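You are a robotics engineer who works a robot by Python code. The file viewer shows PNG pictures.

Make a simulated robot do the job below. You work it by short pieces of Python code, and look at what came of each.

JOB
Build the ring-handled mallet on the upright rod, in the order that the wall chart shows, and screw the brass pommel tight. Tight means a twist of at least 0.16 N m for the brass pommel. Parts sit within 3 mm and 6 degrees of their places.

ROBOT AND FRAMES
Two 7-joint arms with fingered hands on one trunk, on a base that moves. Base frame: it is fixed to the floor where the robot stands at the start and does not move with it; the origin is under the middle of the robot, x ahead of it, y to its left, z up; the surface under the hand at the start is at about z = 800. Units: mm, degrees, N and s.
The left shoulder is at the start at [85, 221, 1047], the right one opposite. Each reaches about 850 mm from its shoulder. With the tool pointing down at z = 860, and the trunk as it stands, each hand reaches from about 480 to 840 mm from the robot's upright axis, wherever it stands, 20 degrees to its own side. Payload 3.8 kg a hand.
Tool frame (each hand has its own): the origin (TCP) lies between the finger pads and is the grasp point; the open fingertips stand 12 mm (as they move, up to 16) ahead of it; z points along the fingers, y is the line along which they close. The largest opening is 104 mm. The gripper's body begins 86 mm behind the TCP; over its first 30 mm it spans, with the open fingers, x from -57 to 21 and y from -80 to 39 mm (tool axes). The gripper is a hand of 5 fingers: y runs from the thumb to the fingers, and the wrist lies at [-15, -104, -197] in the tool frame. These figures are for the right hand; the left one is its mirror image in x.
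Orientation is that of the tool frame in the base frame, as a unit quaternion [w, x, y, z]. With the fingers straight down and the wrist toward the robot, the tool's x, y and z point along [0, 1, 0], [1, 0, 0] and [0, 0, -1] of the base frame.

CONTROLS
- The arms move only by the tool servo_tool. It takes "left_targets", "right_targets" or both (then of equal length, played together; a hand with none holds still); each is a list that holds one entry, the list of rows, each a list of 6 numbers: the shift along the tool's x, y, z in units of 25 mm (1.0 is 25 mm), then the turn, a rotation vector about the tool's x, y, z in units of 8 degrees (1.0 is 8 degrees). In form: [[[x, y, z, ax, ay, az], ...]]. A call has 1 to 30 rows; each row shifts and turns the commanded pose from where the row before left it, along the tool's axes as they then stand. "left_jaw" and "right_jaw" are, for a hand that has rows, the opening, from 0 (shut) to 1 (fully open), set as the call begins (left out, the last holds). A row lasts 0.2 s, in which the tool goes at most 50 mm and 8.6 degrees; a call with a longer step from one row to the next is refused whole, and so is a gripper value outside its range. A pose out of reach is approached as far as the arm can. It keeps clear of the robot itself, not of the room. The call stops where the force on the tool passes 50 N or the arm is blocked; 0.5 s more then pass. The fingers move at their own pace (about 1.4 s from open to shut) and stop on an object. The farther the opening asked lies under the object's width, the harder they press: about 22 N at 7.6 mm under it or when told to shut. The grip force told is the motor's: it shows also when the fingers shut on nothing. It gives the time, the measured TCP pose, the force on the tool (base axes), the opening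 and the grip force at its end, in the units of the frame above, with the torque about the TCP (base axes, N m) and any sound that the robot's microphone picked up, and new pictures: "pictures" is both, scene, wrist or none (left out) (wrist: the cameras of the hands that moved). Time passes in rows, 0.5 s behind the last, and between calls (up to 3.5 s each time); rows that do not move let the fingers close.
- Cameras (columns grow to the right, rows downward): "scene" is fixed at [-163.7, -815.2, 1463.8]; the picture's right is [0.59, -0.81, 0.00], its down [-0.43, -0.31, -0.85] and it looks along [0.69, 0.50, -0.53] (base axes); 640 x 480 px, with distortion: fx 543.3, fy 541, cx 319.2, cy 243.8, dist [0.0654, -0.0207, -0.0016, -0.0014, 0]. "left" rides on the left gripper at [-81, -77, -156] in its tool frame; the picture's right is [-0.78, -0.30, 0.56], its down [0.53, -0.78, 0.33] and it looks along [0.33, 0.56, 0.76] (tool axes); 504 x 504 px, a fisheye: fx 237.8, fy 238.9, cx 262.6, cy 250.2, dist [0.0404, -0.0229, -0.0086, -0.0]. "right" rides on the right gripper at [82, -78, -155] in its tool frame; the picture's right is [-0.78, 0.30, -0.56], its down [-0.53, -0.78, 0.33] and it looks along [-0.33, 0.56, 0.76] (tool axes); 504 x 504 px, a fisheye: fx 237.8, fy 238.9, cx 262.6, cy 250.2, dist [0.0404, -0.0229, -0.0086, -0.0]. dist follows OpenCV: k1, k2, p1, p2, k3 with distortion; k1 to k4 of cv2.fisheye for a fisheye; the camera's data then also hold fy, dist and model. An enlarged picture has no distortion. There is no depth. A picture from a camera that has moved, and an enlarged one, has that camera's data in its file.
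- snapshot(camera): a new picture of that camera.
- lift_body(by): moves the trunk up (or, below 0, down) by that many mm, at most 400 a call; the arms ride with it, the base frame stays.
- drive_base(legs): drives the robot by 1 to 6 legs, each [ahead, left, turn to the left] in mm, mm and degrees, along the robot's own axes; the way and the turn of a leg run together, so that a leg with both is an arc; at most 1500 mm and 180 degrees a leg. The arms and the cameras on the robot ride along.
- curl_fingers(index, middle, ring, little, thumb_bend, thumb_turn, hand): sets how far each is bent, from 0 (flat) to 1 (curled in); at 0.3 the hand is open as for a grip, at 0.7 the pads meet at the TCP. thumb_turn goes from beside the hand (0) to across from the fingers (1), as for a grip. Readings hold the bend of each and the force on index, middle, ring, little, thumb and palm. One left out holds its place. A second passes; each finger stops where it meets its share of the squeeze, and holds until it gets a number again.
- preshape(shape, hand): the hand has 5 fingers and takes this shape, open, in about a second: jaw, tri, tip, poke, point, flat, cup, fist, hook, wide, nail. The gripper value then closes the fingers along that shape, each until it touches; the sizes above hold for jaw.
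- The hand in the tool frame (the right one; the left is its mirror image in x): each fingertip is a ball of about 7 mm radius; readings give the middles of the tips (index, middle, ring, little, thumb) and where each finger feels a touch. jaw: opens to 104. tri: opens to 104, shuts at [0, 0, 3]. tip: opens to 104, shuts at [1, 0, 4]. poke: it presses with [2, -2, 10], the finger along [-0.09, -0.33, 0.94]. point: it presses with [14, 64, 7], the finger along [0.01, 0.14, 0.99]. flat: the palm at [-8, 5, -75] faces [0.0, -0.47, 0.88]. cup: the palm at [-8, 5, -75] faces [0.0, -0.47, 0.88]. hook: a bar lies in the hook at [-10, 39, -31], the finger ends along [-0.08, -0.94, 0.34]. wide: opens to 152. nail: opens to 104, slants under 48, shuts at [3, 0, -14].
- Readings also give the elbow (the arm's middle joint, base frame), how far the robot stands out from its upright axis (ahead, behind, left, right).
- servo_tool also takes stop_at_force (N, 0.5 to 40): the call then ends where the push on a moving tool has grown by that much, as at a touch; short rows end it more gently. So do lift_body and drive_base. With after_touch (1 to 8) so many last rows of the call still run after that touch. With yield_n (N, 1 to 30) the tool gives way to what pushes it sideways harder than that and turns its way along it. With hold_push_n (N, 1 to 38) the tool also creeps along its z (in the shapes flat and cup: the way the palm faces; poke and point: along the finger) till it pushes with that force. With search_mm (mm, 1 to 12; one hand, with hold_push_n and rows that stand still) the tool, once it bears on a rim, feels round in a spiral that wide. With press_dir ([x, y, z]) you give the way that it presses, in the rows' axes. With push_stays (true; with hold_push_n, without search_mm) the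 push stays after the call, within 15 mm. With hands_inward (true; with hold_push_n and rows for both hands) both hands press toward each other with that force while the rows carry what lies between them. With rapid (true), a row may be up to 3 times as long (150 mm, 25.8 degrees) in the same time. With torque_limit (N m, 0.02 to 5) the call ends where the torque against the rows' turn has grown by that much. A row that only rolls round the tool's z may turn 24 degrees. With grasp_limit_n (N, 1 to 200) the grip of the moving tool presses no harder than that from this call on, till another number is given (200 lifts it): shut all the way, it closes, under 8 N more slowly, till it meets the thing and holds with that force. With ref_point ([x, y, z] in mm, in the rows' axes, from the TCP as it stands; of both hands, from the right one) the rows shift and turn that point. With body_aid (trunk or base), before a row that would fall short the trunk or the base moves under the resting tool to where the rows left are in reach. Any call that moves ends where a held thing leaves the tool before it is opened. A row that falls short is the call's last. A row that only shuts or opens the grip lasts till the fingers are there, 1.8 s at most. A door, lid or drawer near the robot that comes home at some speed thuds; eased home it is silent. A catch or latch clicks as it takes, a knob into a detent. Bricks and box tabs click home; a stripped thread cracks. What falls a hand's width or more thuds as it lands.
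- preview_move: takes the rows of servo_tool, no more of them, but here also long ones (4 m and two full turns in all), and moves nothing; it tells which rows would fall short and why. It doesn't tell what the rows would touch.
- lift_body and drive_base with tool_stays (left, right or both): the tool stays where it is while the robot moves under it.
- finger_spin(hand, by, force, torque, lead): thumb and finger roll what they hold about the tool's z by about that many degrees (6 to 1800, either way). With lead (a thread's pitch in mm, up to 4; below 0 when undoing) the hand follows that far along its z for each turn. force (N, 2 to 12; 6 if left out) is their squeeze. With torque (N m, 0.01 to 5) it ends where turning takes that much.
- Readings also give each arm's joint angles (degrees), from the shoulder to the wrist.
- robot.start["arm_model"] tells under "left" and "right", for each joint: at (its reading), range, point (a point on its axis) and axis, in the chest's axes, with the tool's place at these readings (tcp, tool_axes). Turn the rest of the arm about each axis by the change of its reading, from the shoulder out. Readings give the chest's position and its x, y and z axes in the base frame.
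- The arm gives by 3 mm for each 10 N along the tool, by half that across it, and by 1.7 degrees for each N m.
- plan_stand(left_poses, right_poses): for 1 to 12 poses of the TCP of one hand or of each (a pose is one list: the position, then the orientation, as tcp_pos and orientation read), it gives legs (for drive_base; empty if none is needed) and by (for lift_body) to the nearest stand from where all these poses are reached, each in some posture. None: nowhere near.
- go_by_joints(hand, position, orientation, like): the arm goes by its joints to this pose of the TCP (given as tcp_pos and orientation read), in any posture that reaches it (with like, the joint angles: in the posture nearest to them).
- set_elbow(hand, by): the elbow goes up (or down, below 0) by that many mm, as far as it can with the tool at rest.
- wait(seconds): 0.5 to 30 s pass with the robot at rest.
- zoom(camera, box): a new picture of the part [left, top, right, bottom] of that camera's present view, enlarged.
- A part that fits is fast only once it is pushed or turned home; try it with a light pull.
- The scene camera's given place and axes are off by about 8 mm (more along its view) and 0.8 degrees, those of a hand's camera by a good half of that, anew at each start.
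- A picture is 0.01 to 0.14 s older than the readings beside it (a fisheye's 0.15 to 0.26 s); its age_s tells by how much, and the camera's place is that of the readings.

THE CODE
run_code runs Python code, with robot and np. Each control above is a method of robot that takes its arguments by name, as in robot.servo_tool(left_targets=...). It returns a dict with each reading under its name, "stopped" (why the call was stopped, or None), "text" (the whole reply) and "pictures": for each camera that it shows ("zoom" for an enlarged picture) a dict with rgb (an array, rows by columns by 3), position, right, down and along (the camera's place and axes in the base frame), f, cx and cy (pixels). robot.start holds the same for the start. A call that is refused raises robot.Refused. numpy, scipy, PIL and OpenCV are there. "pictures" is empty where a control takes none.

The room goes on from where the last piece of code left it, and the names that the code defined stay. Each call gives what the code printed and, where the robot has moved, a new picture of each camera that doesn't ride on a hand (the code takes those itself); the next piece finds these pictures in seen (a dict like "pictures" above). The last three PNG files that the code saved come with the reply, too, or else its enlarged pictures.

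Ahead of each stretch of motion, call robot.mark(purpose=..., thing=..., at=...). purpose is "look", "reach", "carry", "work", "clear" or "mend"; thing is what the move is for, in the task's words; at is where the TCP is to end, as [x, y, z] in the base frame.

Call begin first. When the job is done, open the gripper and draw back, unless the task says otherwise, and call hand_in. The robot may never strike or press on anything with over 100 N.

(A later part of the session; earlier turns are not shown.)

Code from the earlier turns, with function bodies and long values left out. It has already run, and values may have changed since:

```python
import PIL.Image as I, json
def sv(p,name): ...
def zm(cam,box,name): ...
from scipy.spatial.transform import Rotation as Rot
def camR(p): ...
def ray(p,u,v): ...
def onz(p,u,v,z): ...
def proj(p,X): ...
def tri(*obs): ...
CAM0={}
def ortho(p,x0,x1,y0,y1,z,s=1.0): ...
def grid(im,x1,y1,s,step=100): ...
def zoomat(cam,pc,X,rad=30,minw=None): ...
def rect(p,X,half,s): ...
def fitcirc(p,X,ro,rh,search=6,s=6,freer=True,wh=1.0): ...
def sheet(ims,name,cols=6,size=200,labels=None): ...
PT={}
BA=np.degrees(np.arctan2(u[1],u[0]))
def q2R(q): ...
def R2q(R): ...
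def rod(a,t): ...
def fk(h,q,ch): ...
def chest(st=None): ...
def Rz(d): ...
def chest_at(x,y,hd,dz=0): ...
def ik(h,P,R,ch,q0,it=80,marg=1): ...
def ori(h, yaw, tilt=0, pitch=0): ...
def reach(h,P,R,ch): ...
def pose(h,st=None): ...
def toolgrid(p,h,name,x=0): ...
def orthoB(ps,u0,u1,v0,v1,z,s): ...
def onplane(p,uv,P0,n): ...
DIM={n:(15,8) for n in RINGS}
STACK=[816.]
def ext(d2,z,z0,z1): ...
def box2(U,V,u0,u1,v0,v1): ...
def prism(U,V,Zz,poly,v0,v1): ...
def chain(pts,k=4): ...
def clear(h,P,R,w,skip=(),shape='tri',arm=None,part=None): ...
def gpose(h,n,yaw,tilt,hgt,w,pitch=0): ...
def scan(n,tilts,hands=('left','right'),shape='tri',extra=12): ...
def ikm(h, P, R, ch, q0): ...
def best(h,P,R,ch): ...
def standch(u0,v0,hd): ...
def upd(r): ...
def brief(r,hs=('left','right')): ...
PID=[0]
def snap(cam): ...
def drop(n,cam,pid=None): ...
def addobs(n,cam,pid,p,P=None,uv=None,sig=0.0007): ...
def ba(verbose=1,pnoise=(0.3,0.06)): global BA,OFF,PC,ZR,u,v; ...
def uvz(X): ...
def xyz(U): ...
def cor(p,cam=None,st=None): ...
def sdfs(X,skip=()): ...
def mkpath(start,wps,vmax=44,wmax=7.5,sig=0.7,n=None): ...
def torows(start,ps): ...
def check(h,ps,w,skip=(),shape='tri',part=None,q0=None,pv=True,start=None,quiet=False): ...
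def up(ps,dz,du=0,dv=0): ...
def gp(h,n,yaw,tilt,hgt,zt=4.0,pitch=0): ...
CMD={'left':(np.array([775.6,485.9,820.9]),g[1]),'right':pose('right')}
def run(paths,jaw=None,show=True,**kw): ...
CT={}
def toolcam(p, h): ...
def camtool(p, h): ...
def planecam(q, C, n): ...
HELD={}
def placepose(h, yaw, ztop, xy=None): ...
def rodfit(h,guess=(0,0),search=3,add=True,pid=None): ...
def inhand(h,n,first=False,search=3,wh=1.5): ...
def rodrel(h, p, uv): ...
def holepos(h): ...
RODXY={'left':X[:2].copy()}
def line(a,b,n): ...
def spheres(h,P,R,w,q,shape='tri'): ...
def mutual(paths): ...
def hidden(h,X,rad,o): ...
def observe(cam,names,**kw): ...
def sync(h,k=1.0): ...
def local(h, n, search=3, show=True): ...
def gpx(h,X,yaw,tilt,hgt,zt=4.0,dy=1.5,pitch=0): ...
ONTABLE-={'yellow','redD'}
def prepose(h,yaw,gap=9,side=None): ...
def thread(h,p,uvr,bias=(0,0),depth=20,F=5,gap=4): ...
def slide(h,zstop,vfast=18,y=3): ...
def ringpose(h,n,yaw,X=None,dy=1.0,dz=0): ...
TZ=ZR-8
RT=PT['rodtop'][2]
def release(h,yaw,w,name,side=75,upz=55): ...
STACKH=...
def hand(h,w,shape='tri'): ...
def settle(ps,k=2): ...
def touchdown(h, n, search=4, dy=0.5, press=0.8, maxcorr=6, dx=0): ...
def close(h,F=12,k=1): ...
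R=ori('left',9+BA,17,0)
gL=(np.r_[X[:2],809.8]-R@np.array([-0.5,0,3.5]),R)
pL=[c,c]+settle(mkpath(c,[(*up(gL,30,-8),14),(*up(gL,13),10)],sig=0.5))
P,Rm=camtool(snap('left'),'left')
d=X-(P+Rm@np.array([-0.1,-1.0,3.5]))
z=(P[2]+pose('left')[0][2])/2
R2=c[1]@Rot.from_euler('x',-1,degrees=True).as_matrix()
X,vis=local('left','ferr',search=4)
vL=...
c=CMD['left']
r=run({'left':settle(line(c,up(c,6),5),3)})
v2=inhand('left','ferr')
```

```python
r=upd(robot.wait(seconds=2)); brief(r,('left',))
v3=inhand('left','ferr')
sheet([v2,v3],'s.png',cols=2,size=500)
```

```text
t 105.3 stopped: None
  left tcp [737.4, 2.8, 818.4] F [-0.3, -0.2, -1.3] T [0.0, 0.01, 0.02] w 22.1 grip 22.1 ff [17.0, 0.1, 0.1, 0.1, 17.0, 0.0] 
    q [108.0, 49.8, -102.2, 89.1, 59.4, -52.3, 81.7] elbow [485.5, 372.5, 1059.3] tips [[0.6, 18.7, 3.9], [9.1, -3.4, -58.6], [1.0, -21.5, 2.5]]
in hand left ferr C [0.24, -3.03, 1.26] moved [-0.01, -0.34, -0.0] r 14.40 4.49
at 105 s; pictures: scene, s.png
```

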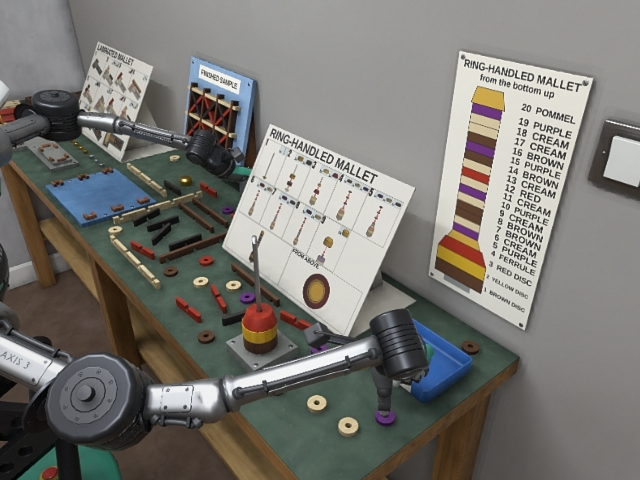

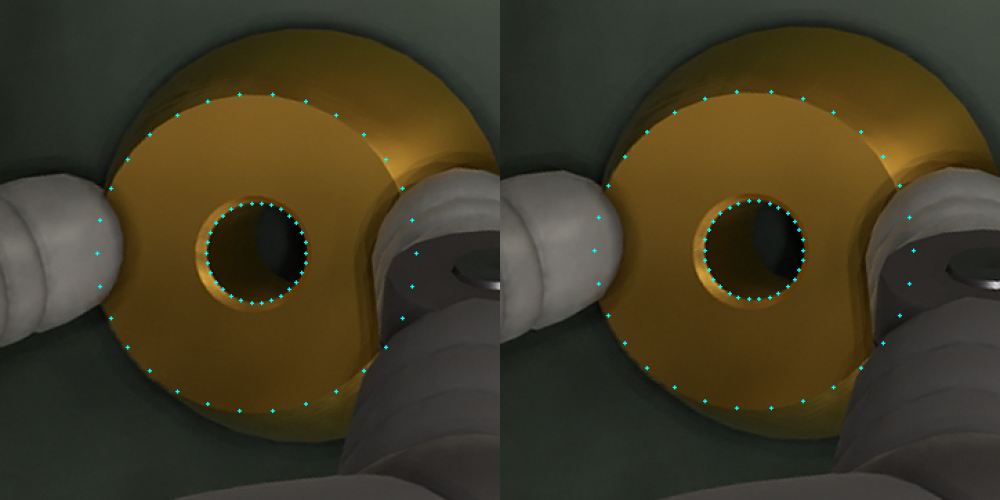

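```python
print(uvz(PT['puFar']),uvz(PT['ferr']))
for t in (17,20):
  for yw in (20,30,40,50):
    g=gp('left','puFar',yw,t,8); out=[]
    for dz in (0,10,25):
        Hs=hand('left',46,'tip'); X=up(g,dz)[0]+Hs[:,:3]@g[1].T; D=sdfs(X); out.append([round((D[k]-Hs[:,3]).min()) for k in ('easel1','board','lattice','strip')])
    print(t,yw,out)
c=CMD['left']; C=HELD['left']['C']
def over(X,yaw,z,h='left'):
    R=Rz(yaw-YF)@c[1]; P=np.r_[X[:2],0]-R@np.array([0.3,-1.5,3.3])*[1,1,0]; return P+[0,0,z],R
YF=9
for way in [(690,205,14),(680,200,18),(675,205,22)]:
    pL=mkpath((c[0]-[0,0,6],c[1]),[(*over(xyz([706,181,0]),11,832),14),(*over(xyz([way[0],way[1],0]),way[2],836),25),(*over(PT['puFar'],38,835),25),(*over(PT['puFar'],38,822),10)],sig=0.45)
    check('left',pL,26,shape='tip',skip=('ferr','table','puFar'),pv=False)
X,vis=local('left','puFar',search=4); I.fromarray(vis).save('s.png')
```

```text
[662.7 266.1 810.2] [711.7 182.5 813.2]
17 20 [[74, 7, 10, -2], [77, 3, 9, 2], [82, 2, 8, 10]]
17 30 [[58, 10, 12, 0], [61, 5, 9, 4], [66, 4, 5, 12]]
17 40 [[43, 13, 14, 2], [46, 9, 10, 7], [51, 8, 4, 14]]
17 50 [[29, 17, 17, 5], [32, 13, 13, 8], [36, 12, 6, 13]]
20 20 [[84, 8, 10, -3], [87, 3, 7, 2], [92, 3, 6, 10]]
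20 30 [[68, 11, 12, -1], [71, 6, 9, 4], [76, 5, 4, 12]]
20 40 [[53, 15, 15, 2], [56, 10, 11, 7], [61, 9, 5, 14]]
20 50 [[39, 18, 19, 5], [42, 15, 15, 8], [46, 13, 8, 13]]
left 9 rows; clear [(2, 'board', 5), (4, 'board', 2), (5, 'strip', 4)] ik err 0.2 q [110.0, 60.0, -104.0, 106.0, 48.0, -74.0, 113.0] elbow [ 466.9  420.6 1059.9]
left 9 rows; clear [(3, 'strip', 4), (5, 'board', 5), (5, 'strip', 3)] ik err 0.2 q [110.0, 60.0, -104.0, 106.0, 48.0, -74.0, 113.0] elbow [ 466.9  420.6 1060. ]
left 9 rows; clear [(3, 'strip', 4), (4, 'strip', 3), (6, 'board', 5)] ik err 0.2 q [110.0, 60.0, -104.0, 106.0, 48.0, -74.0, 113.0] elbow [ 466.9  420.6 1060.1]
local left puFar d [ 0.8 -1.   0. ] r 14.82 4.54 tool [ 86.9 -35.3 -18. ]
at 105 s; pictures: s.png
```

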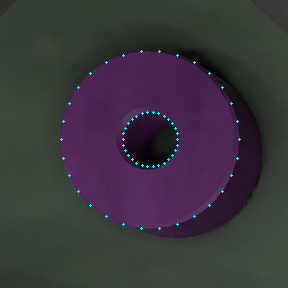

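```python
PT['puFar'][:2]=(PT['puFar'][:2]+X[:2])/2
Hs=hand('left',26,'tip')
def cl(ps):
    m=[]
    for P,R in ps:
        D=sdfs(P+Hs[:,:3]@R.T); m.append([(D[k]-Hs[:,3]).min() for k in ('easel1','board','lattice')])
    return np.min(m,0)+[6,0,0]
res=[]
for uu in (668,678,688):
  for vv in (188,198,210):
    for yw in (12,18,24,30):
      for u2 in (645,655):
        wps=[(*over(xyz([704,180,0]),10,831),14),(*over(xyz([uu,vv,0]),yw,836),25),(*over(xyz([u2,250,0]),42,835),25),(*over(PT['puFar'],44,829),14),(*over(PT['puFar'],44,822),8)]
        m=cl(mkpath((c[0]-[0,0,6],c[1]),wps,sig=0.45,n=20)[3:]); res.append((round(m.min(),1),uu,vv,yw,u2,m))
for x in sorted(res,key=lambda a:-a[0])[:6]: print(x)
```

```text
(np.float64(10.8), 668, 188, 12, 645, array([31.7, 10.8, 10.9]))
(np.float64(10.7), 668, 188, 30, 645, array([27.6, 10.7, 10.9]))
(np.float64(10.6), 678, 188, 30, 645, array([27.1, 10.6, 10.9]))
(np.float64(10.4), 668, 188, 12, 655, array([30.4, 10.4, 10.9]))
(np.float64(10.4), 688, 188, 30, 645, array([25.2, 10.4, 10.9]))
(np.float64(10.2), 668, 188, 18, 645, array([28.6, 10.2, 11. ]))
at 105 s; pictures: none, as the robot has not moved
```

```python
robot.mark(purpose='mend',thing='ferrule',at=over(PT['puFar'],44,822)[0].tolist())
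c=CMD['left']; cur=pose('left')[0]
e=(c[0]+[0,0,812.0-cur[2]-0.3],c[1])
r=run({'left':[up(c,-3),e,e]},jaw={'left':38})
if max(r['left_finger forces'])<0.3: r=run({'left':[up(e,-1)]*2})
r=run({'left':[CMD['left']]*4},jaw={'left':0},grasp_limit_n=17)
z0=pose('left')[0][2]; vL=inhand('left','ferr',first=True); C0=HELD['left']['C'].copy()
I.fromarray(vL).save('s.png')
```

```text
t 106.3 stopped: None
  left tcp [736.9, 2.3, 813.9] F [0.8, -0.5, 0.2] T [-0.01, 0.01, 0.0] w 37.9 grip 0.2 ff [0.0, 0.0, 0.0, 0.1, 0.4, 0.0] 
    q [107.4, 49.8, -102.3, 89.1, 58.8, -51.9, 82.2] elbow [484.1, 372.0, 1055.1] tips [[0.1, 25.7, 3.8], [9.1, -3.4, -54.9], [-0.3, -26.8, 2.6]]
   ["left joints allow a turn about the tool's z of: [30.0, -90.0]"]
   err left [ 0.2 -0.8  1.4] [0.21, 0.57, -0.22]
t 108.1 stopped: None
  left tcp [736.3, 3.8, 812.7] F [0.7, 0.9, 1.7] T [0.01, 0.01, -0.02] w 26.4 grip 17.3 ff [13.7, 0.0, 0.1, 0.0, 14.5, 0.1] 
    q [107.4, 49.8, -102.3, 89.1, 58.8, -51.9, 82.2] elbow [484.1, 372.0, 1055.1] tips [[0.1, 18.4, 4.3], [8.3, -3.9, -56.0], [0.1, -21.7, 3.1]]
   ["left joints allow a turn about the tool's z of: [30.0, -90.0]"]
   err left [-0.4  0.7  0.2] [0.05, 0.58, -0.22]
in hand left ferr C [0.59, -1.69, 0.77] moved [2.34, -2.79, -0.74] r 14.52 4.54
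at 108 s; pictures: scene, s.png
```

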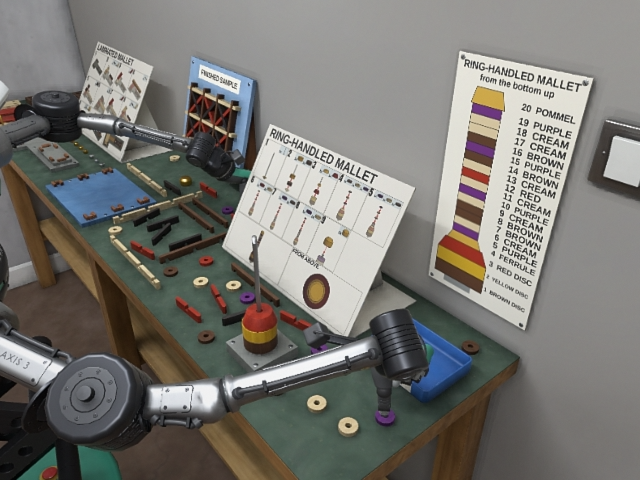

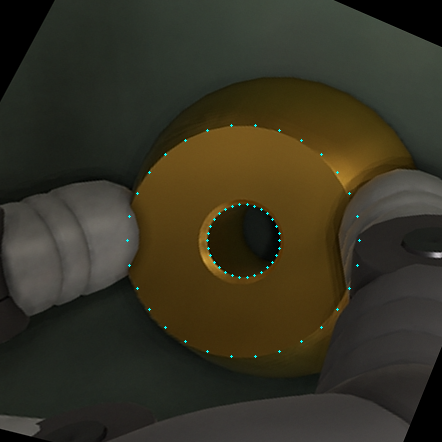

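```python
c=CMD['left']; dz=c[0][2]-812.9
wps=[(*over(xyz([709,182,0]),10,821+dz),10),(*over(xyz([703,181,0]),13,833+dz),14),(*over(xyz([686,189,0]),28,838+dz),25),(*over(xyz([655,250,0]),42,837+dz),28),(*over(PT['puFar'],44,830+dz),14),(*over(PT['puFar'],44,822.3+dz),7)]
pL=mkpath(c,wps,sig=0.42); print(len(pL),cl(pL))
r=run({'left':pL})
v2=inhand('left','ferr')
sheet([v2,zoomat('left',cor(snap('left')),PT['puFar']+[0,0,5],55)['rgb'],zoomat('scene',cor(CAM0['scene'],'scene'),PT['puFar']+[0,0,5],45)['rgb'][120:360,200:440]],'s.png',cols=3,size=430)
```

```text
10 [16.6  7.3 10.9]
t 111.2 stopped: None
  left tcp [710.8, 93.7, 823.0] F [-0.1, 1.2, -1.4] T [0.01, 0.0, -0.01] w 25.9 grip 17.3 ff [12.9, 0.0, 0.0, 0.0, 12.9, 0.0] 
    q [112.2, 57.6, -105.3, 105.3, 49.5, -79.1, 118.9] elbow [474.4, 408.6, 1062.4] tips [[0.0, 19.2, 3.4], [9.2, -2.2, -59.4], [0.1, -21.7, 3.1]]
   ["left joints allow a turn about the tool's z of: [70.0, -90.0]"]
   err left [-0.7 -1.5  1.1] [0.05, 0.12, -0.0]
in hand left ferr C [0.5, -1.71, 0.8] moved [-0.09, -0.03, 0.03] r 14.46 4.52
at 111 s; pictures: scene, s.png
```

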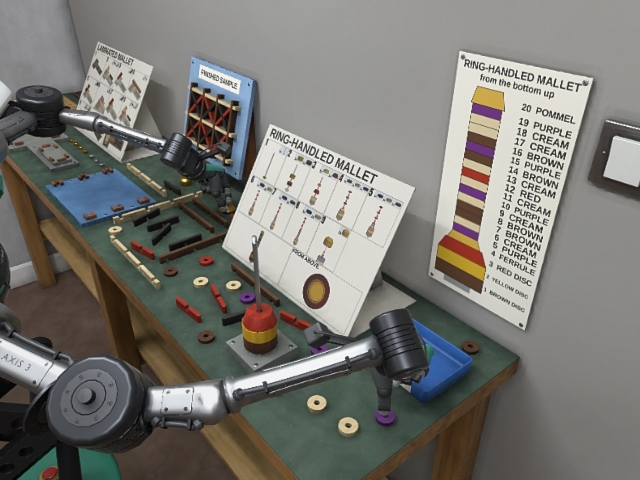

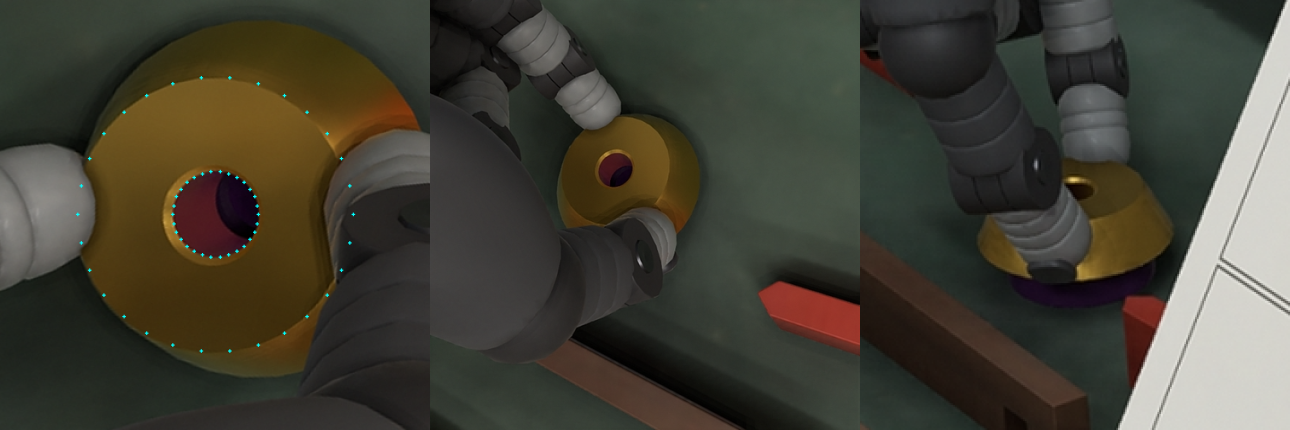

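```python
c=CMD['left']; cur=pose('left')[0]
r=run({'left':[up(c,-2.0),up(c,-2.3)]},show=False)
c=CMD['left']; e=up(c,813.8-cur[2]+2.3)
r=run({'left':[c,c]+line(c,e,2)},jaw={'left':47})
Pm,Rm=camtool(snap('left'),'left'); PT['ferr']=np.r_[(Pm+Rm@np.array([0.5,-1.5,3]))[:2],TZ+19]
X,vis=local('left','ferr',search=5); PT['ferr']=X
print('axis at tip height',Rm.T@(np.r_[X[:2],Pm[2]-3.3]-Pm))
sheet([vis,zoomat('left',cor(snap('left')),X,55)['rgb'],zoomat('scene',cor(CAM0['scene'],'scene'),PT['puFar']+[0,0,5],45)['rgb'][120:360,200:440]],'s.png',cols=3,size=430)
```

```text
t 114.2 stopped: None
  left tcp [710.0, 95.5, 813.3] F [0.0, -0.5, 0.4] T [0.0, -0.02, -0.03] w 48.0 grip 0.1 ff [0.0, 0.0, 0.0, 0.0, 0.1, 0.0] 
    q [111.1, 57.6, -105.5, 105.2, 48.5, -78.4, 119.6] elbow [472.1, 410.8, 1058.7] tips [[0.1, 30.6, 4.6], [8.7, -3.3, -47.4], [0.0, -31.6, 2.1]]
   ["left joints allow a turn about the tool's z of: [70.0, -90.0]"]
   err left [-1.5  0.3  0.6] [0.16, 0.06, -0.08]
local left ferr d [-1.1 -0.5  0. ] r 14.34 4.46 tool [-2.4 -2.5 -7. ]
axis at tip height [ 0.7 -2.7  3.2]
at 114 s; pictures: scene, s.png
```

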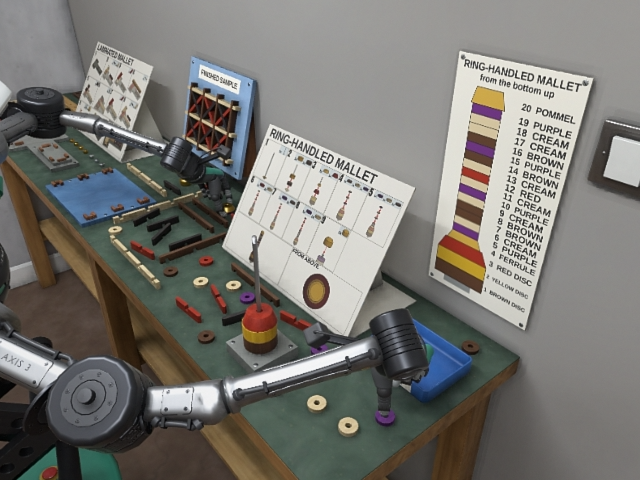

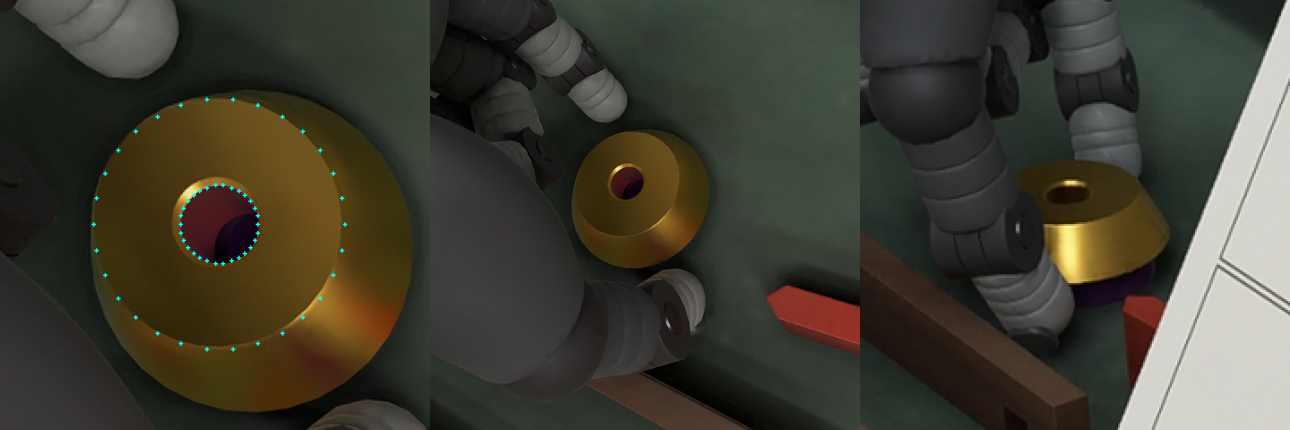

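```python
PT['ferr'][2]-=1.0
r=run({'left':[CMD['left']]*4},jaw={'left':0},grasp_limit_n=17)
vL=inhand('left','ferr',first=True)
c=CMD['left']; robot.mark(purpose='carry',thing='ferrule',at=placepose('left',-45,TZ+STACKH+10)[0].tolist())
pL=mkpath(c,[(*up(c,14,-2),8),(*up(c,34,-22),14)],sig=0.5); print(cl(pL))
r=run({'left':pL})
v2=inhand('left','ferr')
sheet([vL,v2,zoomat('scene',cor(CAM0['scene'],'scene'),PT['puFar']+[-15,0,25],45)['rgb'][90:390,170:470]],'s.png',cols=3,size=430)
```

```text
t 115.9 stopped: None
  left tcp [710.0, 95.2, 813.5] F [-0.1, -0.6, 1.5] T [-0.01, 0.01, 0.03] w 32.8 grip 17.1 ff [14.5, 0.1, 0.0, 0.0, 14.6, 0.0] 
    q [111.1, 57.6, -105.5, 105.1, 48.5, -78.4, 119.6] elbow [473.4, 407.5, 1060.9] tips [[0.0, 22.5, 3.8], [7.7, -2.9, -54.3], [0.1, -23.9, 2.9]]
   ["left joints allow a turn about the tool's z of: [70.0, -90.0]"]
   err left [-1.5 -0.   0.8] [0.16, 0.06, -0.08]
in hand left ferr C [-1.6, -1.24, -5.93] moved [0.16, 1.12, -0.03] r 14.61 4.55
[41.1 12.9 13.6]
t 117.6 stopped: None
  left tcp [688.5, 99.6, 848.1] F [0.1, 0.0, -1.2] T [-0.03, 0.01, -0.02] w 32.6 grip 16.6 ff [13.7, 0.1, 0.1, 0.0, 13.6, 0.0] 
    q [113.7, 60.5, -102.9, 111.1, 50.7, -83.5, 118.9] elbow [466.1, 422.2, 1069.5] tips [[0.0, 22.5, 3.8], [8.2, -1.3, -58.8], [0.1, -23.9, 2.9]]
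   ["left joints allow a turn about the tool's z of: [70.0, -80.0]"]
   err left [-1.7 -1.1  1.4] [0.04, 0.11, -0.06]
in hand left ferr C [-1.56, -1.28, -5.94] moved [0.04, -0.04, -0.01] r 14.61 4.55
at 118 s; pictures: scene, s.png
```

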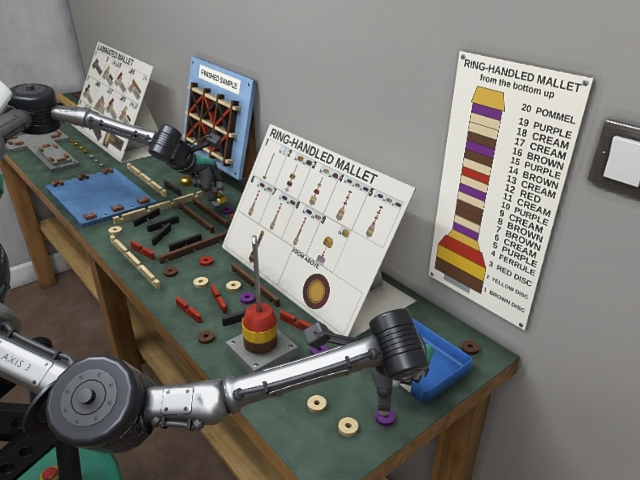

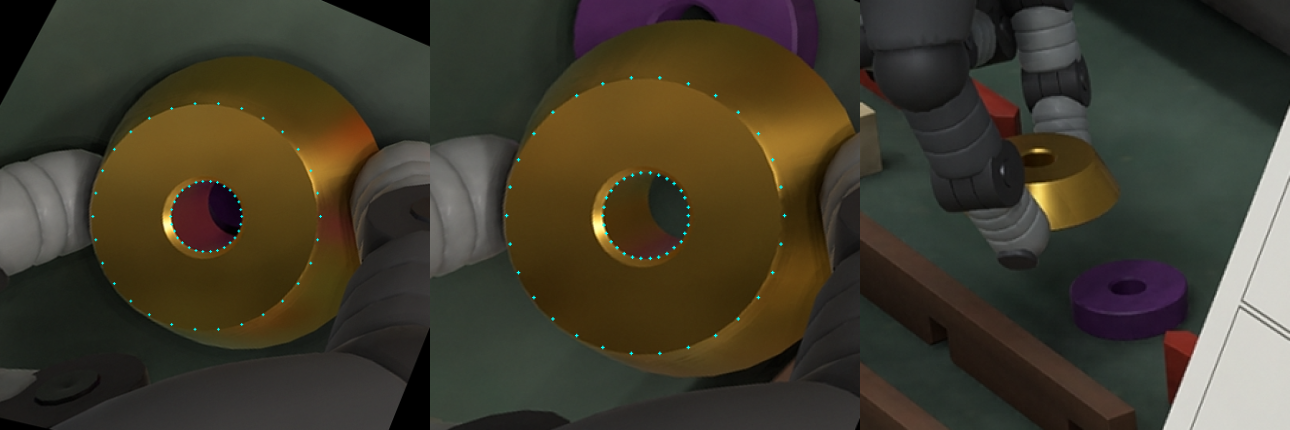

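```python
DIM['ferr']=(20,10); ONTABLE.discard('ferr'); YL=-35
pre=prepose('left',YL,gap=8,side=27); c=CMD['left']
pL=settle(mkpath(c,[(*up(c,50,-60,-20),30),(xyz([490,40,1030]),ori('left',0+BA,17)),(*up(pre,12,5,45),),(*pre,25)]))
q=check('left',pL,33,shape='tip',skip=('table',),part=[22],start=c)
r=run({'left':pL})
v1=inhand('left','ferr'); PID[0]+=1
p,uvr,vis=rodfit('left',search=4,add=False)
sheet([v1,vis],'s.png',cols=2,size=430)
```

```text
left 20 rows; clear [(4, 'rod', 17), (4, 'rod', 18), (4, 'rod', 19)] ik err 0.1 q [125.0, -0.0, -81.0, 74.0, 83.0, -71.0, 65.0] elbow [ 429.8  134.9 1152.8]
  preview: every row is in reach
left fingertips at the last pose, as now bent (base frame): [[394.0, -323.0, 1054.0], [398.0, -287.0, 1111.0], [411.0, -274.0, 1113.0], [419.0, -264.0, 1114.0], [365.0, -288.0, 1054.0]]
t 121.8 stopped: None
  left tcp [378.6, -307.2, 1056.4] F [-0.2, -0.2, -1.0] T [0.0, 0.02, 0.0] w 30.9 grip 17.0 ff [12.4, 0.1, 0.0, 0.0, 12.4, 0.0] 
    q [124.4, -0.7, -80.7, 73.7, 82.5, -70.5, 64.2] elbow [427.8, 133.5, 1156.4] tips [[0.0, 22.5, 3.8], [8.2, -1.3, -58.8], [0.1, -23.9, 2.9]]
   ["left joints allow a turn about the tool's z of: [90.0, -50.0]"]
   err left [-1.9 -2.6 -0.3] [0.18, 0.29, 0.01]
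in hand left ferr C [-1.65, -2.21, -5.93] moved [-0.09, -0.93, 0.01] r 14.60 4.56
rod seen [0.9 0.5 0. ]
at 122 s; pictures: scene, s.png
```

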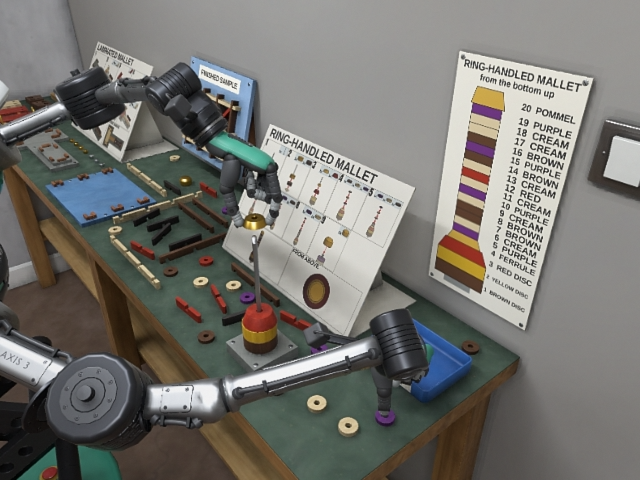

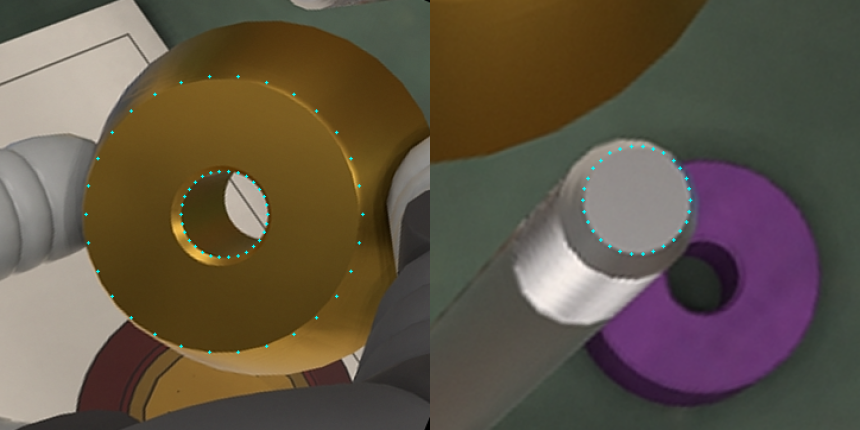

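```python
def thread(h,p,uvr,depth=14,F=4,gap=3.5,bias=(0,0)):
    n=HELD[h]['n']; th=DIM[n][1]; P,R=camtool(p,h)
    dz=0.5*(pose(h)[0][2]-P[2]); X=onz(cor(p),*uvr,RT-dz); RODXY[h]=X[:2]
    C=HELD[h]['C']; dv=C-(CT[h][0]); C=C+dv/(-dv@HELD[h]['N'])*0.4+0.4*HELD[h]['N']
    hp=P+R@(C-th*HELD[h]['N']); c=CMD[h]; d=np.r_[X[:2]+bias-hp[:2],RT-dz+gap-hp[2]]; print('rod',X,'move',d)
    a=(c[0]+d,c[1]); b=up(a,-gap-depth); L_=np.linalg.norm(d)
    pp=mkpath(c,[(*a,4.9),(*up(a,-1.2),1.2),(*b,4.9)],sig=0.3)
    r=run({h:pp},stop_at_force=F)
    hp=holepos(h); ok=RT-hp[2]+th; print('hole top',hp,'bottom under tip by %.1f'%ok); return r,ok
def both(h,X,rad=40): return [zoomat(h,cor(snap(h)),X,rad)['rgb'],zoomat('scene',cor(CAM0['scene'],'scene'),X,45)['rgb'][:,80:560]]
r,ok=thread('left',p,uvr,depth=16)
sheet(both('left',PT['rodtop']),'s.png',cols=2,size=500)
```

```text
rod [ 360.2 -320.5 1044.9] move [-19.3 -15.1  -4.3]
t 124.4 stopped: None
  left tcp [361.8, -322.8, 1034.6] F [0.2, 0.2, -0.2] T [-0.02, 0.02, 0.03] w 30.7 grip 17.5 ff [13.2, 0.0, 0.0, 0.0, 13.1, 0.0] 
    q [128.6, -3.1, -88.3, 73.6, 86.8, -64.5, 67.9] elbow [413.3, 124.4, 1168.6] tips [[0.0, 22.5, 3.8], [8.2, -1.3, -58.8], [-0.1, -23.1, 2.8]]
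   ["left joints allow a turn about the tool's z of: [90.0, -40.0]"]
   err left [ 0.6 -3.1  1.6] [0.18, 0.29, 0.01]
hole top [ 360.9 -321.  1040.1] bottom under tip by 14.8
at 124 s; pictures: scene, s.png
```

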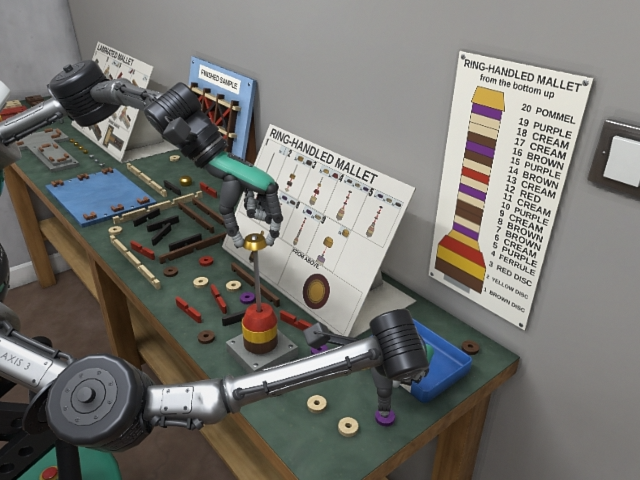

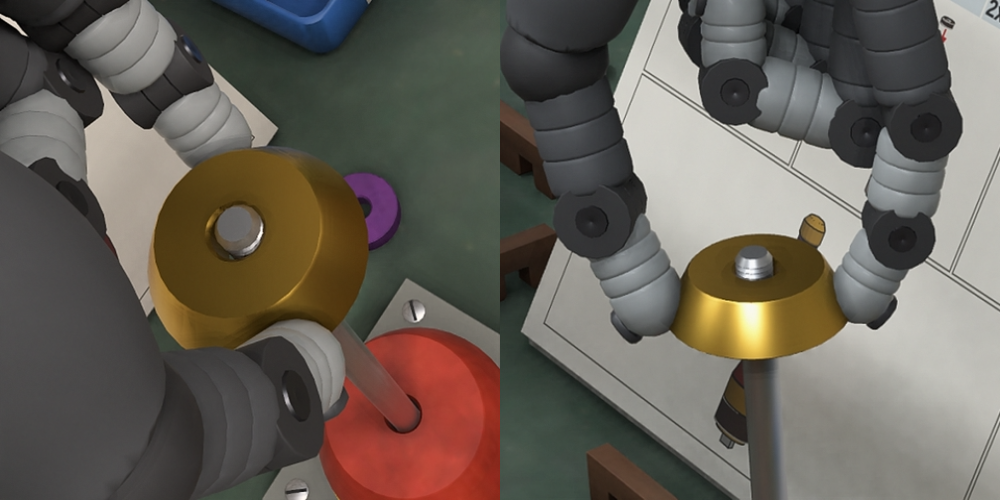

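```python
sync('left',0.7); c=CMD['left']; dz=900.0-pose('left')[0][2]
r=run({'left':line(c,up(c,dz),27)},stop_at_force=4)
sheet([snap('left')['rgb'],zoomat('scene',cor(CAM0['scene'],'scene'),PT['flange']+[0,0,80],60)['rgb'][:,80:560]],'s.png',cols=2,size=500)
```

```text
t 130.4 stopped: stopped in row 27 (left hand): the force on the tool changed by as much as was asked; the commanded pose now lies on the row's line, as far along as the tool got
  left tcp [361.6, -320.4, 906.9] F [-0.3, -1.3, 2.1] T [0.0, 0.0, -0.05] w 31.9 grip 4.9 ff [3.5, 0.0, 0.1, 0.0, 3.5, 0.1] 
    q [117.0, -1.5, -96.3, 82.2, 71.9, -56.2, 78.3] elbow [436.7, 123.2, 1109.7] tips [[0.0, 22.5, 3.8], [8.5, -3.2, -55.0], [-0.1, -23.1, 2.8]]
   ["left joints allow a turn about the tool's z of: [100.0, -50.0]", "stopped in row 27 (left hand): the force on the tool changed by as much as was asked; the commanded pose now lies on the row's line, as far along as the tool got"]
   err left [-0.3  1.5  7.8] [0.01, -0.03, 0.18]
at 130 s; pictures: scene, s.png
```

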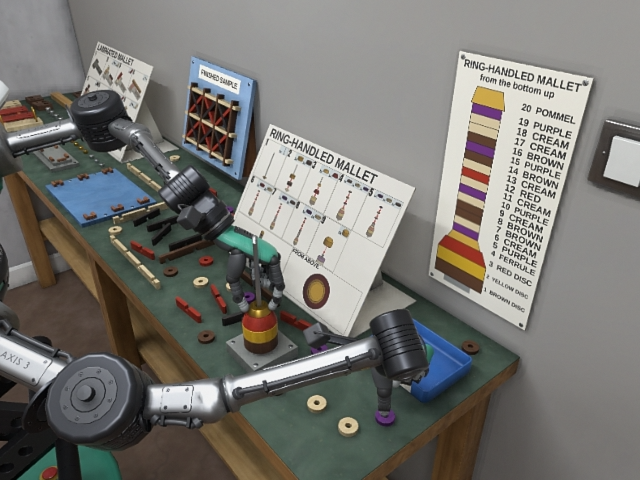

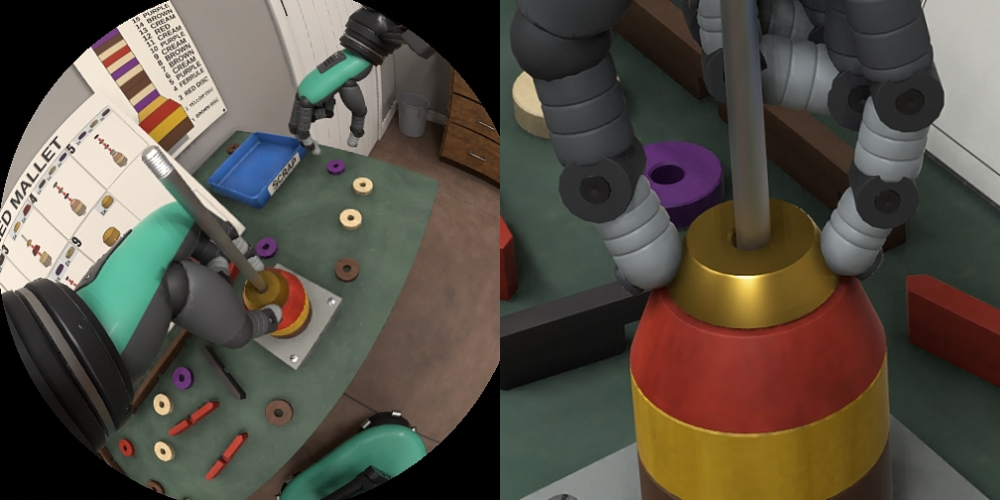

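```python
c=CMD['left']; d=(Rz(YL+BA)@[0,1,0])
pp=[c]+mkpath(c,[(c[0]+[0,0,6]+10*d,c[1],12),(c[0]+[0,0,50]+90*d,c[1],35)],sig=0.5)
check('left',pp,50,skip=('stack',),start=c,pv=False,shape='tip')
robot.mark(purpose='clear',thing='ferrule',at=pp[-1][0].tolist())
r=run({'left':pp},jaw={'left':50},show=False); HELD.pop('left'); STACKH+=10; STACK[0]=TZ+STACKH
robot.mark(purpose='reach',thing='purple ring',at=ringpose('right','puR2',35)[0].tolist())
sync('right',0.5)
r=touchdown('right','puR2',press=1.2)
sheet([zoomat('right',cor(snap('right')),PT['puR2'],40)['rgb'],zoomat('scene',cor(CAM0['scene'],'scene'),PT['puR2'],45)['rgb'][60:420,140:500]],'s.png',cols=2,size=500)
```

```text
left 7 rows; clear [(5, 'rod', 0), (7, 'rod', 1), (18, 'rod', 2)] ik err 0.2 q [120.0, 13.0, -93.0, 89.0, 79.0, -58.0, 68.0] elbow [ 468.6  190.8 1126.7]
seen [-0.3  0.2  0. ] r 14.77 4.56 move [  1.1   2.7 -42.1]
t 135.2 stopped: None
  right tcp [361.0, -566.7, 813.0] F [0.5, 0.3, 0.0] T [-0.01, 0.02, 0.01] w 42.9 grip 0.1 ff [0.0, 0.0, 0.0, 0.0, 0.1, 0.0] 
    q [76.8, 53.3, -40.8, 47.9, 94.5, -80.1, -64.6] elbow [44.3, -376.5, 980.5] tips [[8.9, 28.2, 3.9], [-8.1, 28.0, 3.7], [-0.9, -29.0, 2.6]]
   ["right joints allow a turn about the tool's z of: [180.0, -10.0]"]
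   err right [-0.5 -0.4  1.7] [0.06, 0.16, 0.09]
at 135 s; pictures: scene, s.png
```

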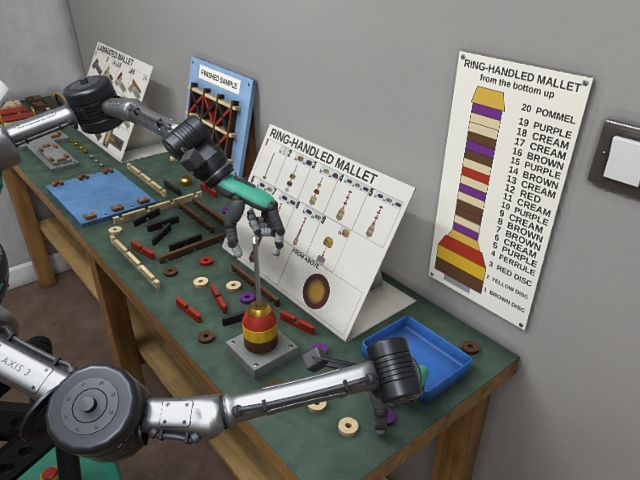

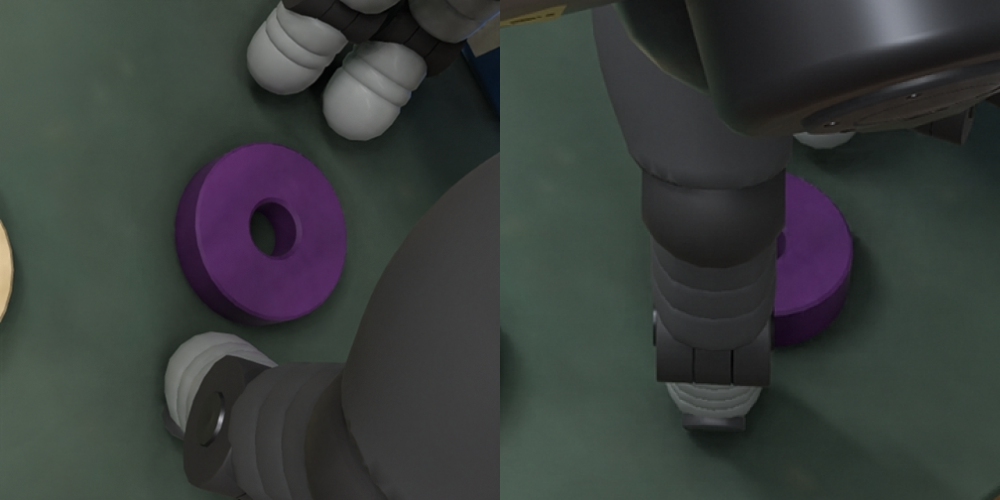

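```python
r=run({'right':[CMD['right']]*2},hold_push_n=2.5)
r=run({'right':[CMD['right']]*4},jaw={'right':0},grasp_limit_n=8)
vR=inhand('right','puR2',first=True); ONTABLE.discard('puR2')
sheet([vR,zoomat('right',cor(snap('right')),PT['puR2'],35)['rgb']],'s.png',cols=2,size=500)
```

```text
t 135.9 stopped: None
  right tcp [360.8, -568.3, 812.3] F [-0.2, 0.1, 3.0] T [-0.02, 0.08, 0.03] w 42.7 grip 0.0 ff [0.0, 0.0, 0.0, 0.0, 2.6, 0.0] 
    q [76.8, 53.2, -40.8, 47.7, 94.4, -80.1, -64.8] elbow [41.4, -376.3, 983.0] tips [[8.9, 28.2, 3.9], [-8.1, 28.0, 3.7], [-0.9, -29.0, 2.6]]
   ["right joints allow a turn about the tool's z of: [180.0, -10.0]"]
   err right [-0.7 -2.   1. ] [-0.0, 0.06, 0.09]
t 138.0 stopped: None
  right tcp [360.8, -568.3, 812.6] F [0.4, -0.5, 3.7] T [-0.01, 0.02, 0.01] w 21.4 grip 7.9 ff [3.7, 3.8, 0.0, 0.0, 8.9, 0.1] 
    q [76.9, 53.2, -40.9, 47.7, 94.4, -80.1, -64.8] elbow [41.4, -376.3, 983.0] tips [[8.9, 14.1, 4.2], [-8.3, 16.8, 3.7], [-0.2, -23.5, 2.5]]
   ["right joints allow a turn about the tool's z of: [180.0, -10.0]"]
   err right [0.  0.  0.3] [0.0, 0.0, 0.0]
in hand right puR2 C [0.9, -1.84, 1.28] moved [0.44, -2.48, -0.04] r 14.85 4.55
at 138 s; pictures: scene, s.png
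```

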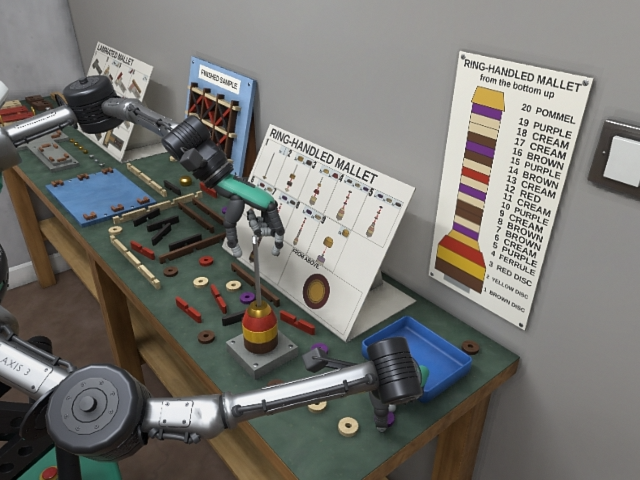

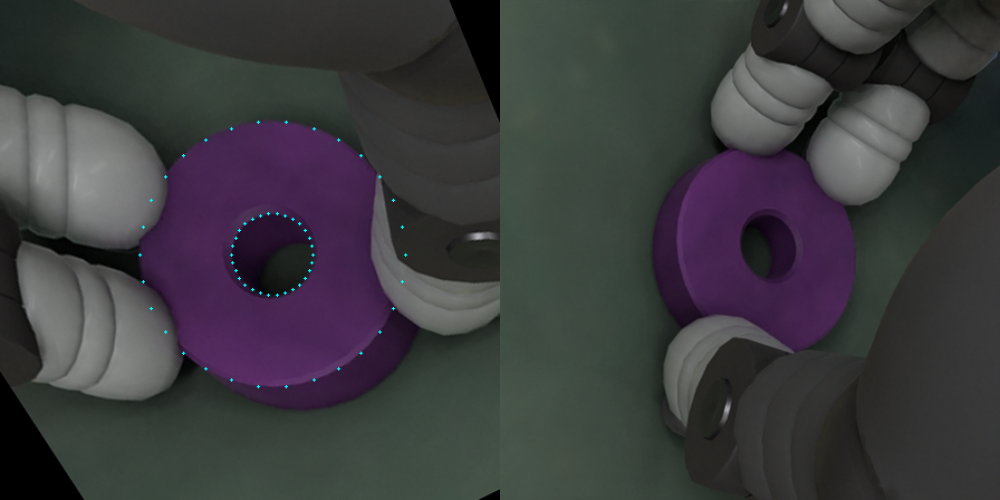

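```python
c=CMD['right']; robot.mark(purpose='carry',thing='purple ring',at=placepose('right',20,RT-55)[0].tolist())
r=run({'right':mkpath(c,[(*up(c,30),9)],sig=0.5)})
v2=inhand('right','puR2')
sheet([vR,v2,zoomat('scene',cor(CAM0['scene'],'scene'),PT['puR2']+[0,0,30],45)['rgb'][60:420,140:500]],'s.png',cols=3,size=430)
```

```text
t 139.5 stopped: None
  right tcp [360.5, -567.9, 841.0] F [0.3, -0.4, 0.4] T [-0.01, 0.0, -0.02] w 21.3 grip 8.1 ff [3.5, 3.7, 0.0, 0.1, 7.0, 0.0] 
    q [79.7, 53.6, -40.4, 48.3, 93.4, -82.9, -62.9] elbow [42.6, -380.8, 992.7] tips [[8.9, 14.1, 4.2], [-8.3, 16.8, 3.7], [-0.4, -22.0, 2.8]]
   ["right joints allow a turn about the tool's z of: [180.0, -10.0]"]
   err right [-0.3  0.4 -1.3] [0.0, 0.0, 0.0]
in hand right puR2 C [1.02, -1.86, 1.28] moved [0.12, -0.02, -0.0] r 14.88 4.53
at 139 s; pictures: scene, s.png
```

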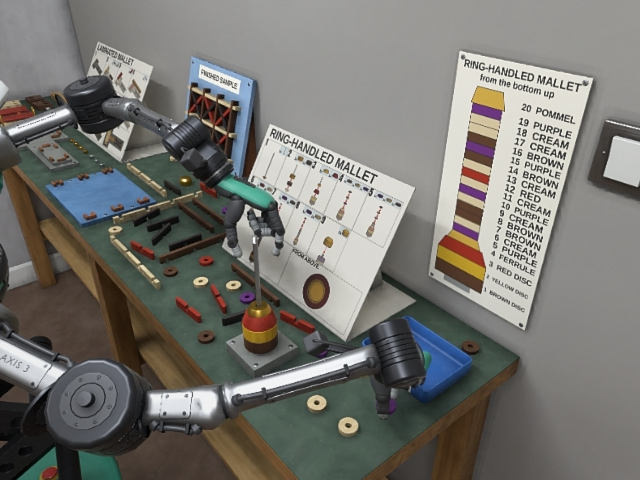

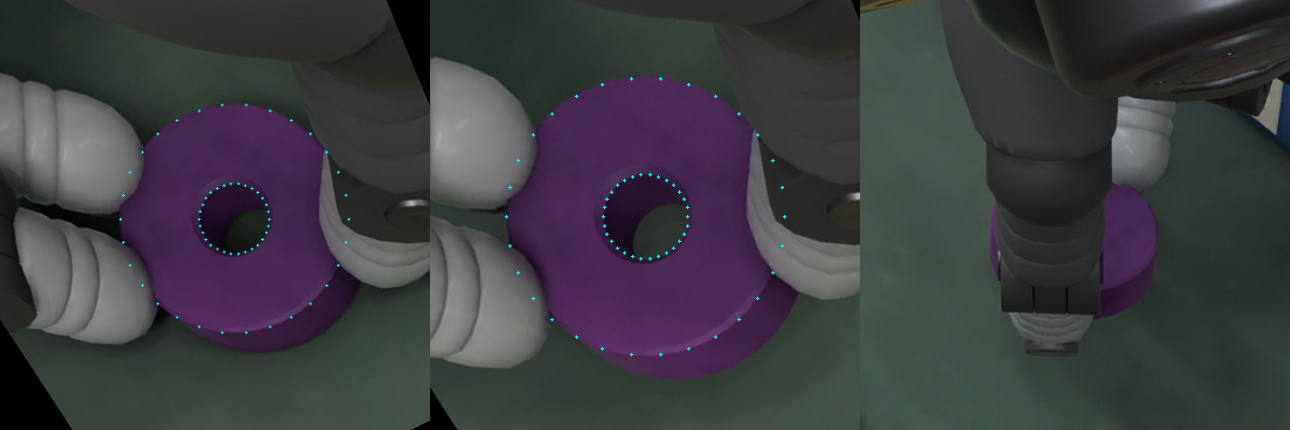

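```python
RP=0.3
robot.mark(purpose='reach',thing='cream ring',at=ringpose('left','crFar',8)[0].tolist())
print(clear('left',*CMD['left'],102)); upd(robot.preshape(shape='tri',hand='left'))
def hand(h,w,shape='tri'):
    y=w/2+7; zt=4.0; f=(104-w)/104; out=[]
    for x0,x1 in ([(12,9),(-10,-9)] if shape=='tri' else [(12,1)]):
        out.append(chain([(x0,20,-80,11),(x0,44-f*10,-42,11),((x0+x1)/2,y+1+f*13,zt-19,10),(x1,y,zt,7.5)]))
    out.append(chain([(5,-30,-90,16),(3,-45+f*12,-52,13),(1,-y+2-f*14,zt-19,10.5),(0,-y-1,zt-1,8)]))
    for x in ([-28,-45] if shape=='tri' else [-10,-28,-45]): out.append(chain([(x,20,-80,11),(x,20,-40,10),(x+2,0,-38,9),(x+3,-7,-55,8)],2))
    for x in (8,-18,-44): out.append(chain([(x,18,-86,14),(x*0.7-4,-45,-115,20)],3))
    out.append(np.array([(-15,-55,-135,40),(-15,-80,-165,42),(-15,-104,-197,62),(90,-91,-174,29),(55,-90,-170,18)],float))
    Hs=np.concatenate(out)
    if h=='left': Hs[:,0]*=-1
    return Hs
YR=20; sync('left',0.6); sync('right',0.6)
pre=prepose('right',YR,gap=8,side=18); c=CMD['right']
pR=settle(mkpath(c,[(*up(c,90,-10,20),),(*up(pre,10,-10,-70),),(*pre,22)]))
gL=ringpose('left','crFar',8)
pL=settle(mkpath(CMD['left'],[(xyz([490,150,965]),ori('left',-10+BA,8)),(xyz([600,600,920]),ori('left',8+BA,0)),(*up(gL,55,-25),),(*up(gL,16),16)]))
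pR=settle(mkpath(c,[(*up(c,90,-10,20),),(*up(pre,10,-10,-70),),(*pre,22)],n=len(pL)-8))
check('left',pL,44,start=CMD['left'],skip=('crFar',)); check('right',pR,24,start=c,part=[16]); m=mutual({'left':pL,'right':pR})
```

```text
(np.float64(86.68650908252695), 'rod')
left 28 rows; clear [(9, 'wall', 25), (9, 'wall', 26), (9, 'wall', 27)] ik err 0.1 q [112.0, 71.0, -108.0, 45.0, 104.0, -47.0, -7.0] elbow [ 438.2  467.8 1057.5]
  preview: every row is in reach
left fingertips at the last pose, as now bent (base frame): [[925.0, 448.0, 824.0], [927.0, 465.0, 823.0], [864.0, 488.0, 882.0], [864.0, 500.0, 889.0], [809.0, 470.0, 827.0]]
right 22 rows; clear [(7, 'rod', 19), (7, 'rod', 20), (7, 'rod', 21)] ik err 0.3 q [92.0, 62.0, -38.0, 104.0, 90.0, -93.0, 5.0] elbow [  10.7 -389.7 1040.2]
  preview: every row is in reach
right fingertips at the last pose, as now bent (base frame): [[377.0, -328.0, 1059.0], [380.0, -344.0, 1059.0], [359.0, -364.0, 1128.0], [359.0, -376.0, 1132.0], [341.0, -340.0, 1059.0]]
mutual 250 at 0
at 141 s; pictures: scene
```

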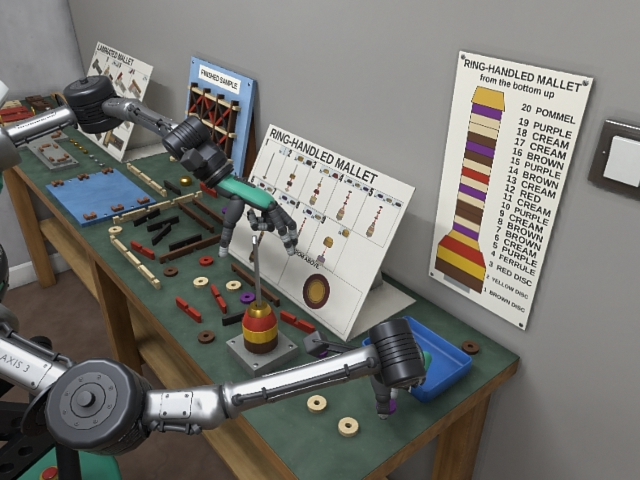

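```python
robot.mark(purpose='carry',thing='purple ring',at=placepose('right',YR,RT-58)[0].tolist())
r=run({'left':pL,'right':pR},jaw={'left':42})
v1=inhand('right','puR2'); PID[0]+=1
p,uvr,vis=rodfit('right',search=4,add=False)
sheet([v1,vis,zoomat('right',cor(snap('right')),PT['rodtop'],40)['rgb']],'s.png',cols=3,size=430)
```

```text
t 147.1 stopped: None
  left tcp [867.2, 461.0, 827.3] F [0.2, 0.7, 0.2] T [-0.01, 0.03, 0.02] w 41.5 grip 0.0 ff [0.0, 0.1, 0.0, 0.1, 0.0, 0.0] 
    q [108.4, 70.5, -103.3, 43.8, 102.2, -47.6, -6.9] elbow [439.4, 465.8, 1054.1] tips [[-8.6, 27.7, 4.2], [8.6, 28.1, 3.7], [-0.5, -29.5, 3.0]]
  right tcp [362.8, -338.4, 1061.5] F [-0.8, 0.9, 0.0] T [-0.01, 0.01, 0.03] w 20.5 grip 7.9 ff [3.9, 3.7, 0.0, 0.1, 7.3, 0.0] 
    q [92.1, 61.9, -38.6, 104.3, 90.0, -92.7, 5.3] elbow [10.8, -387.9, 1042.1] tips [[8.4, 14.0, 3.9], [-8.8, 16.3, 4.0], [-0.4, -22.0, 2.8]]
   ["left joints allow a turn about the tool's z of: [10.0, -70.0]", "right joints allow a turn about the tool's z of: [160.0, -90.0]"]
   err left [ 0.6 -2.1 -1.7] [-0.19, -0.13, -0.15]
   err right [-0.2  1.3 -0.7] [-0.14, 0.14, 0.02]
in hand right puR2 C [0.83, -2.0, 1.28] moved [-0.19, -0.14, -0.0] r 14.87 4.54
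rod seen [1.6 0.8 0. ]
at 147 s; pictures: scene, s.png
```

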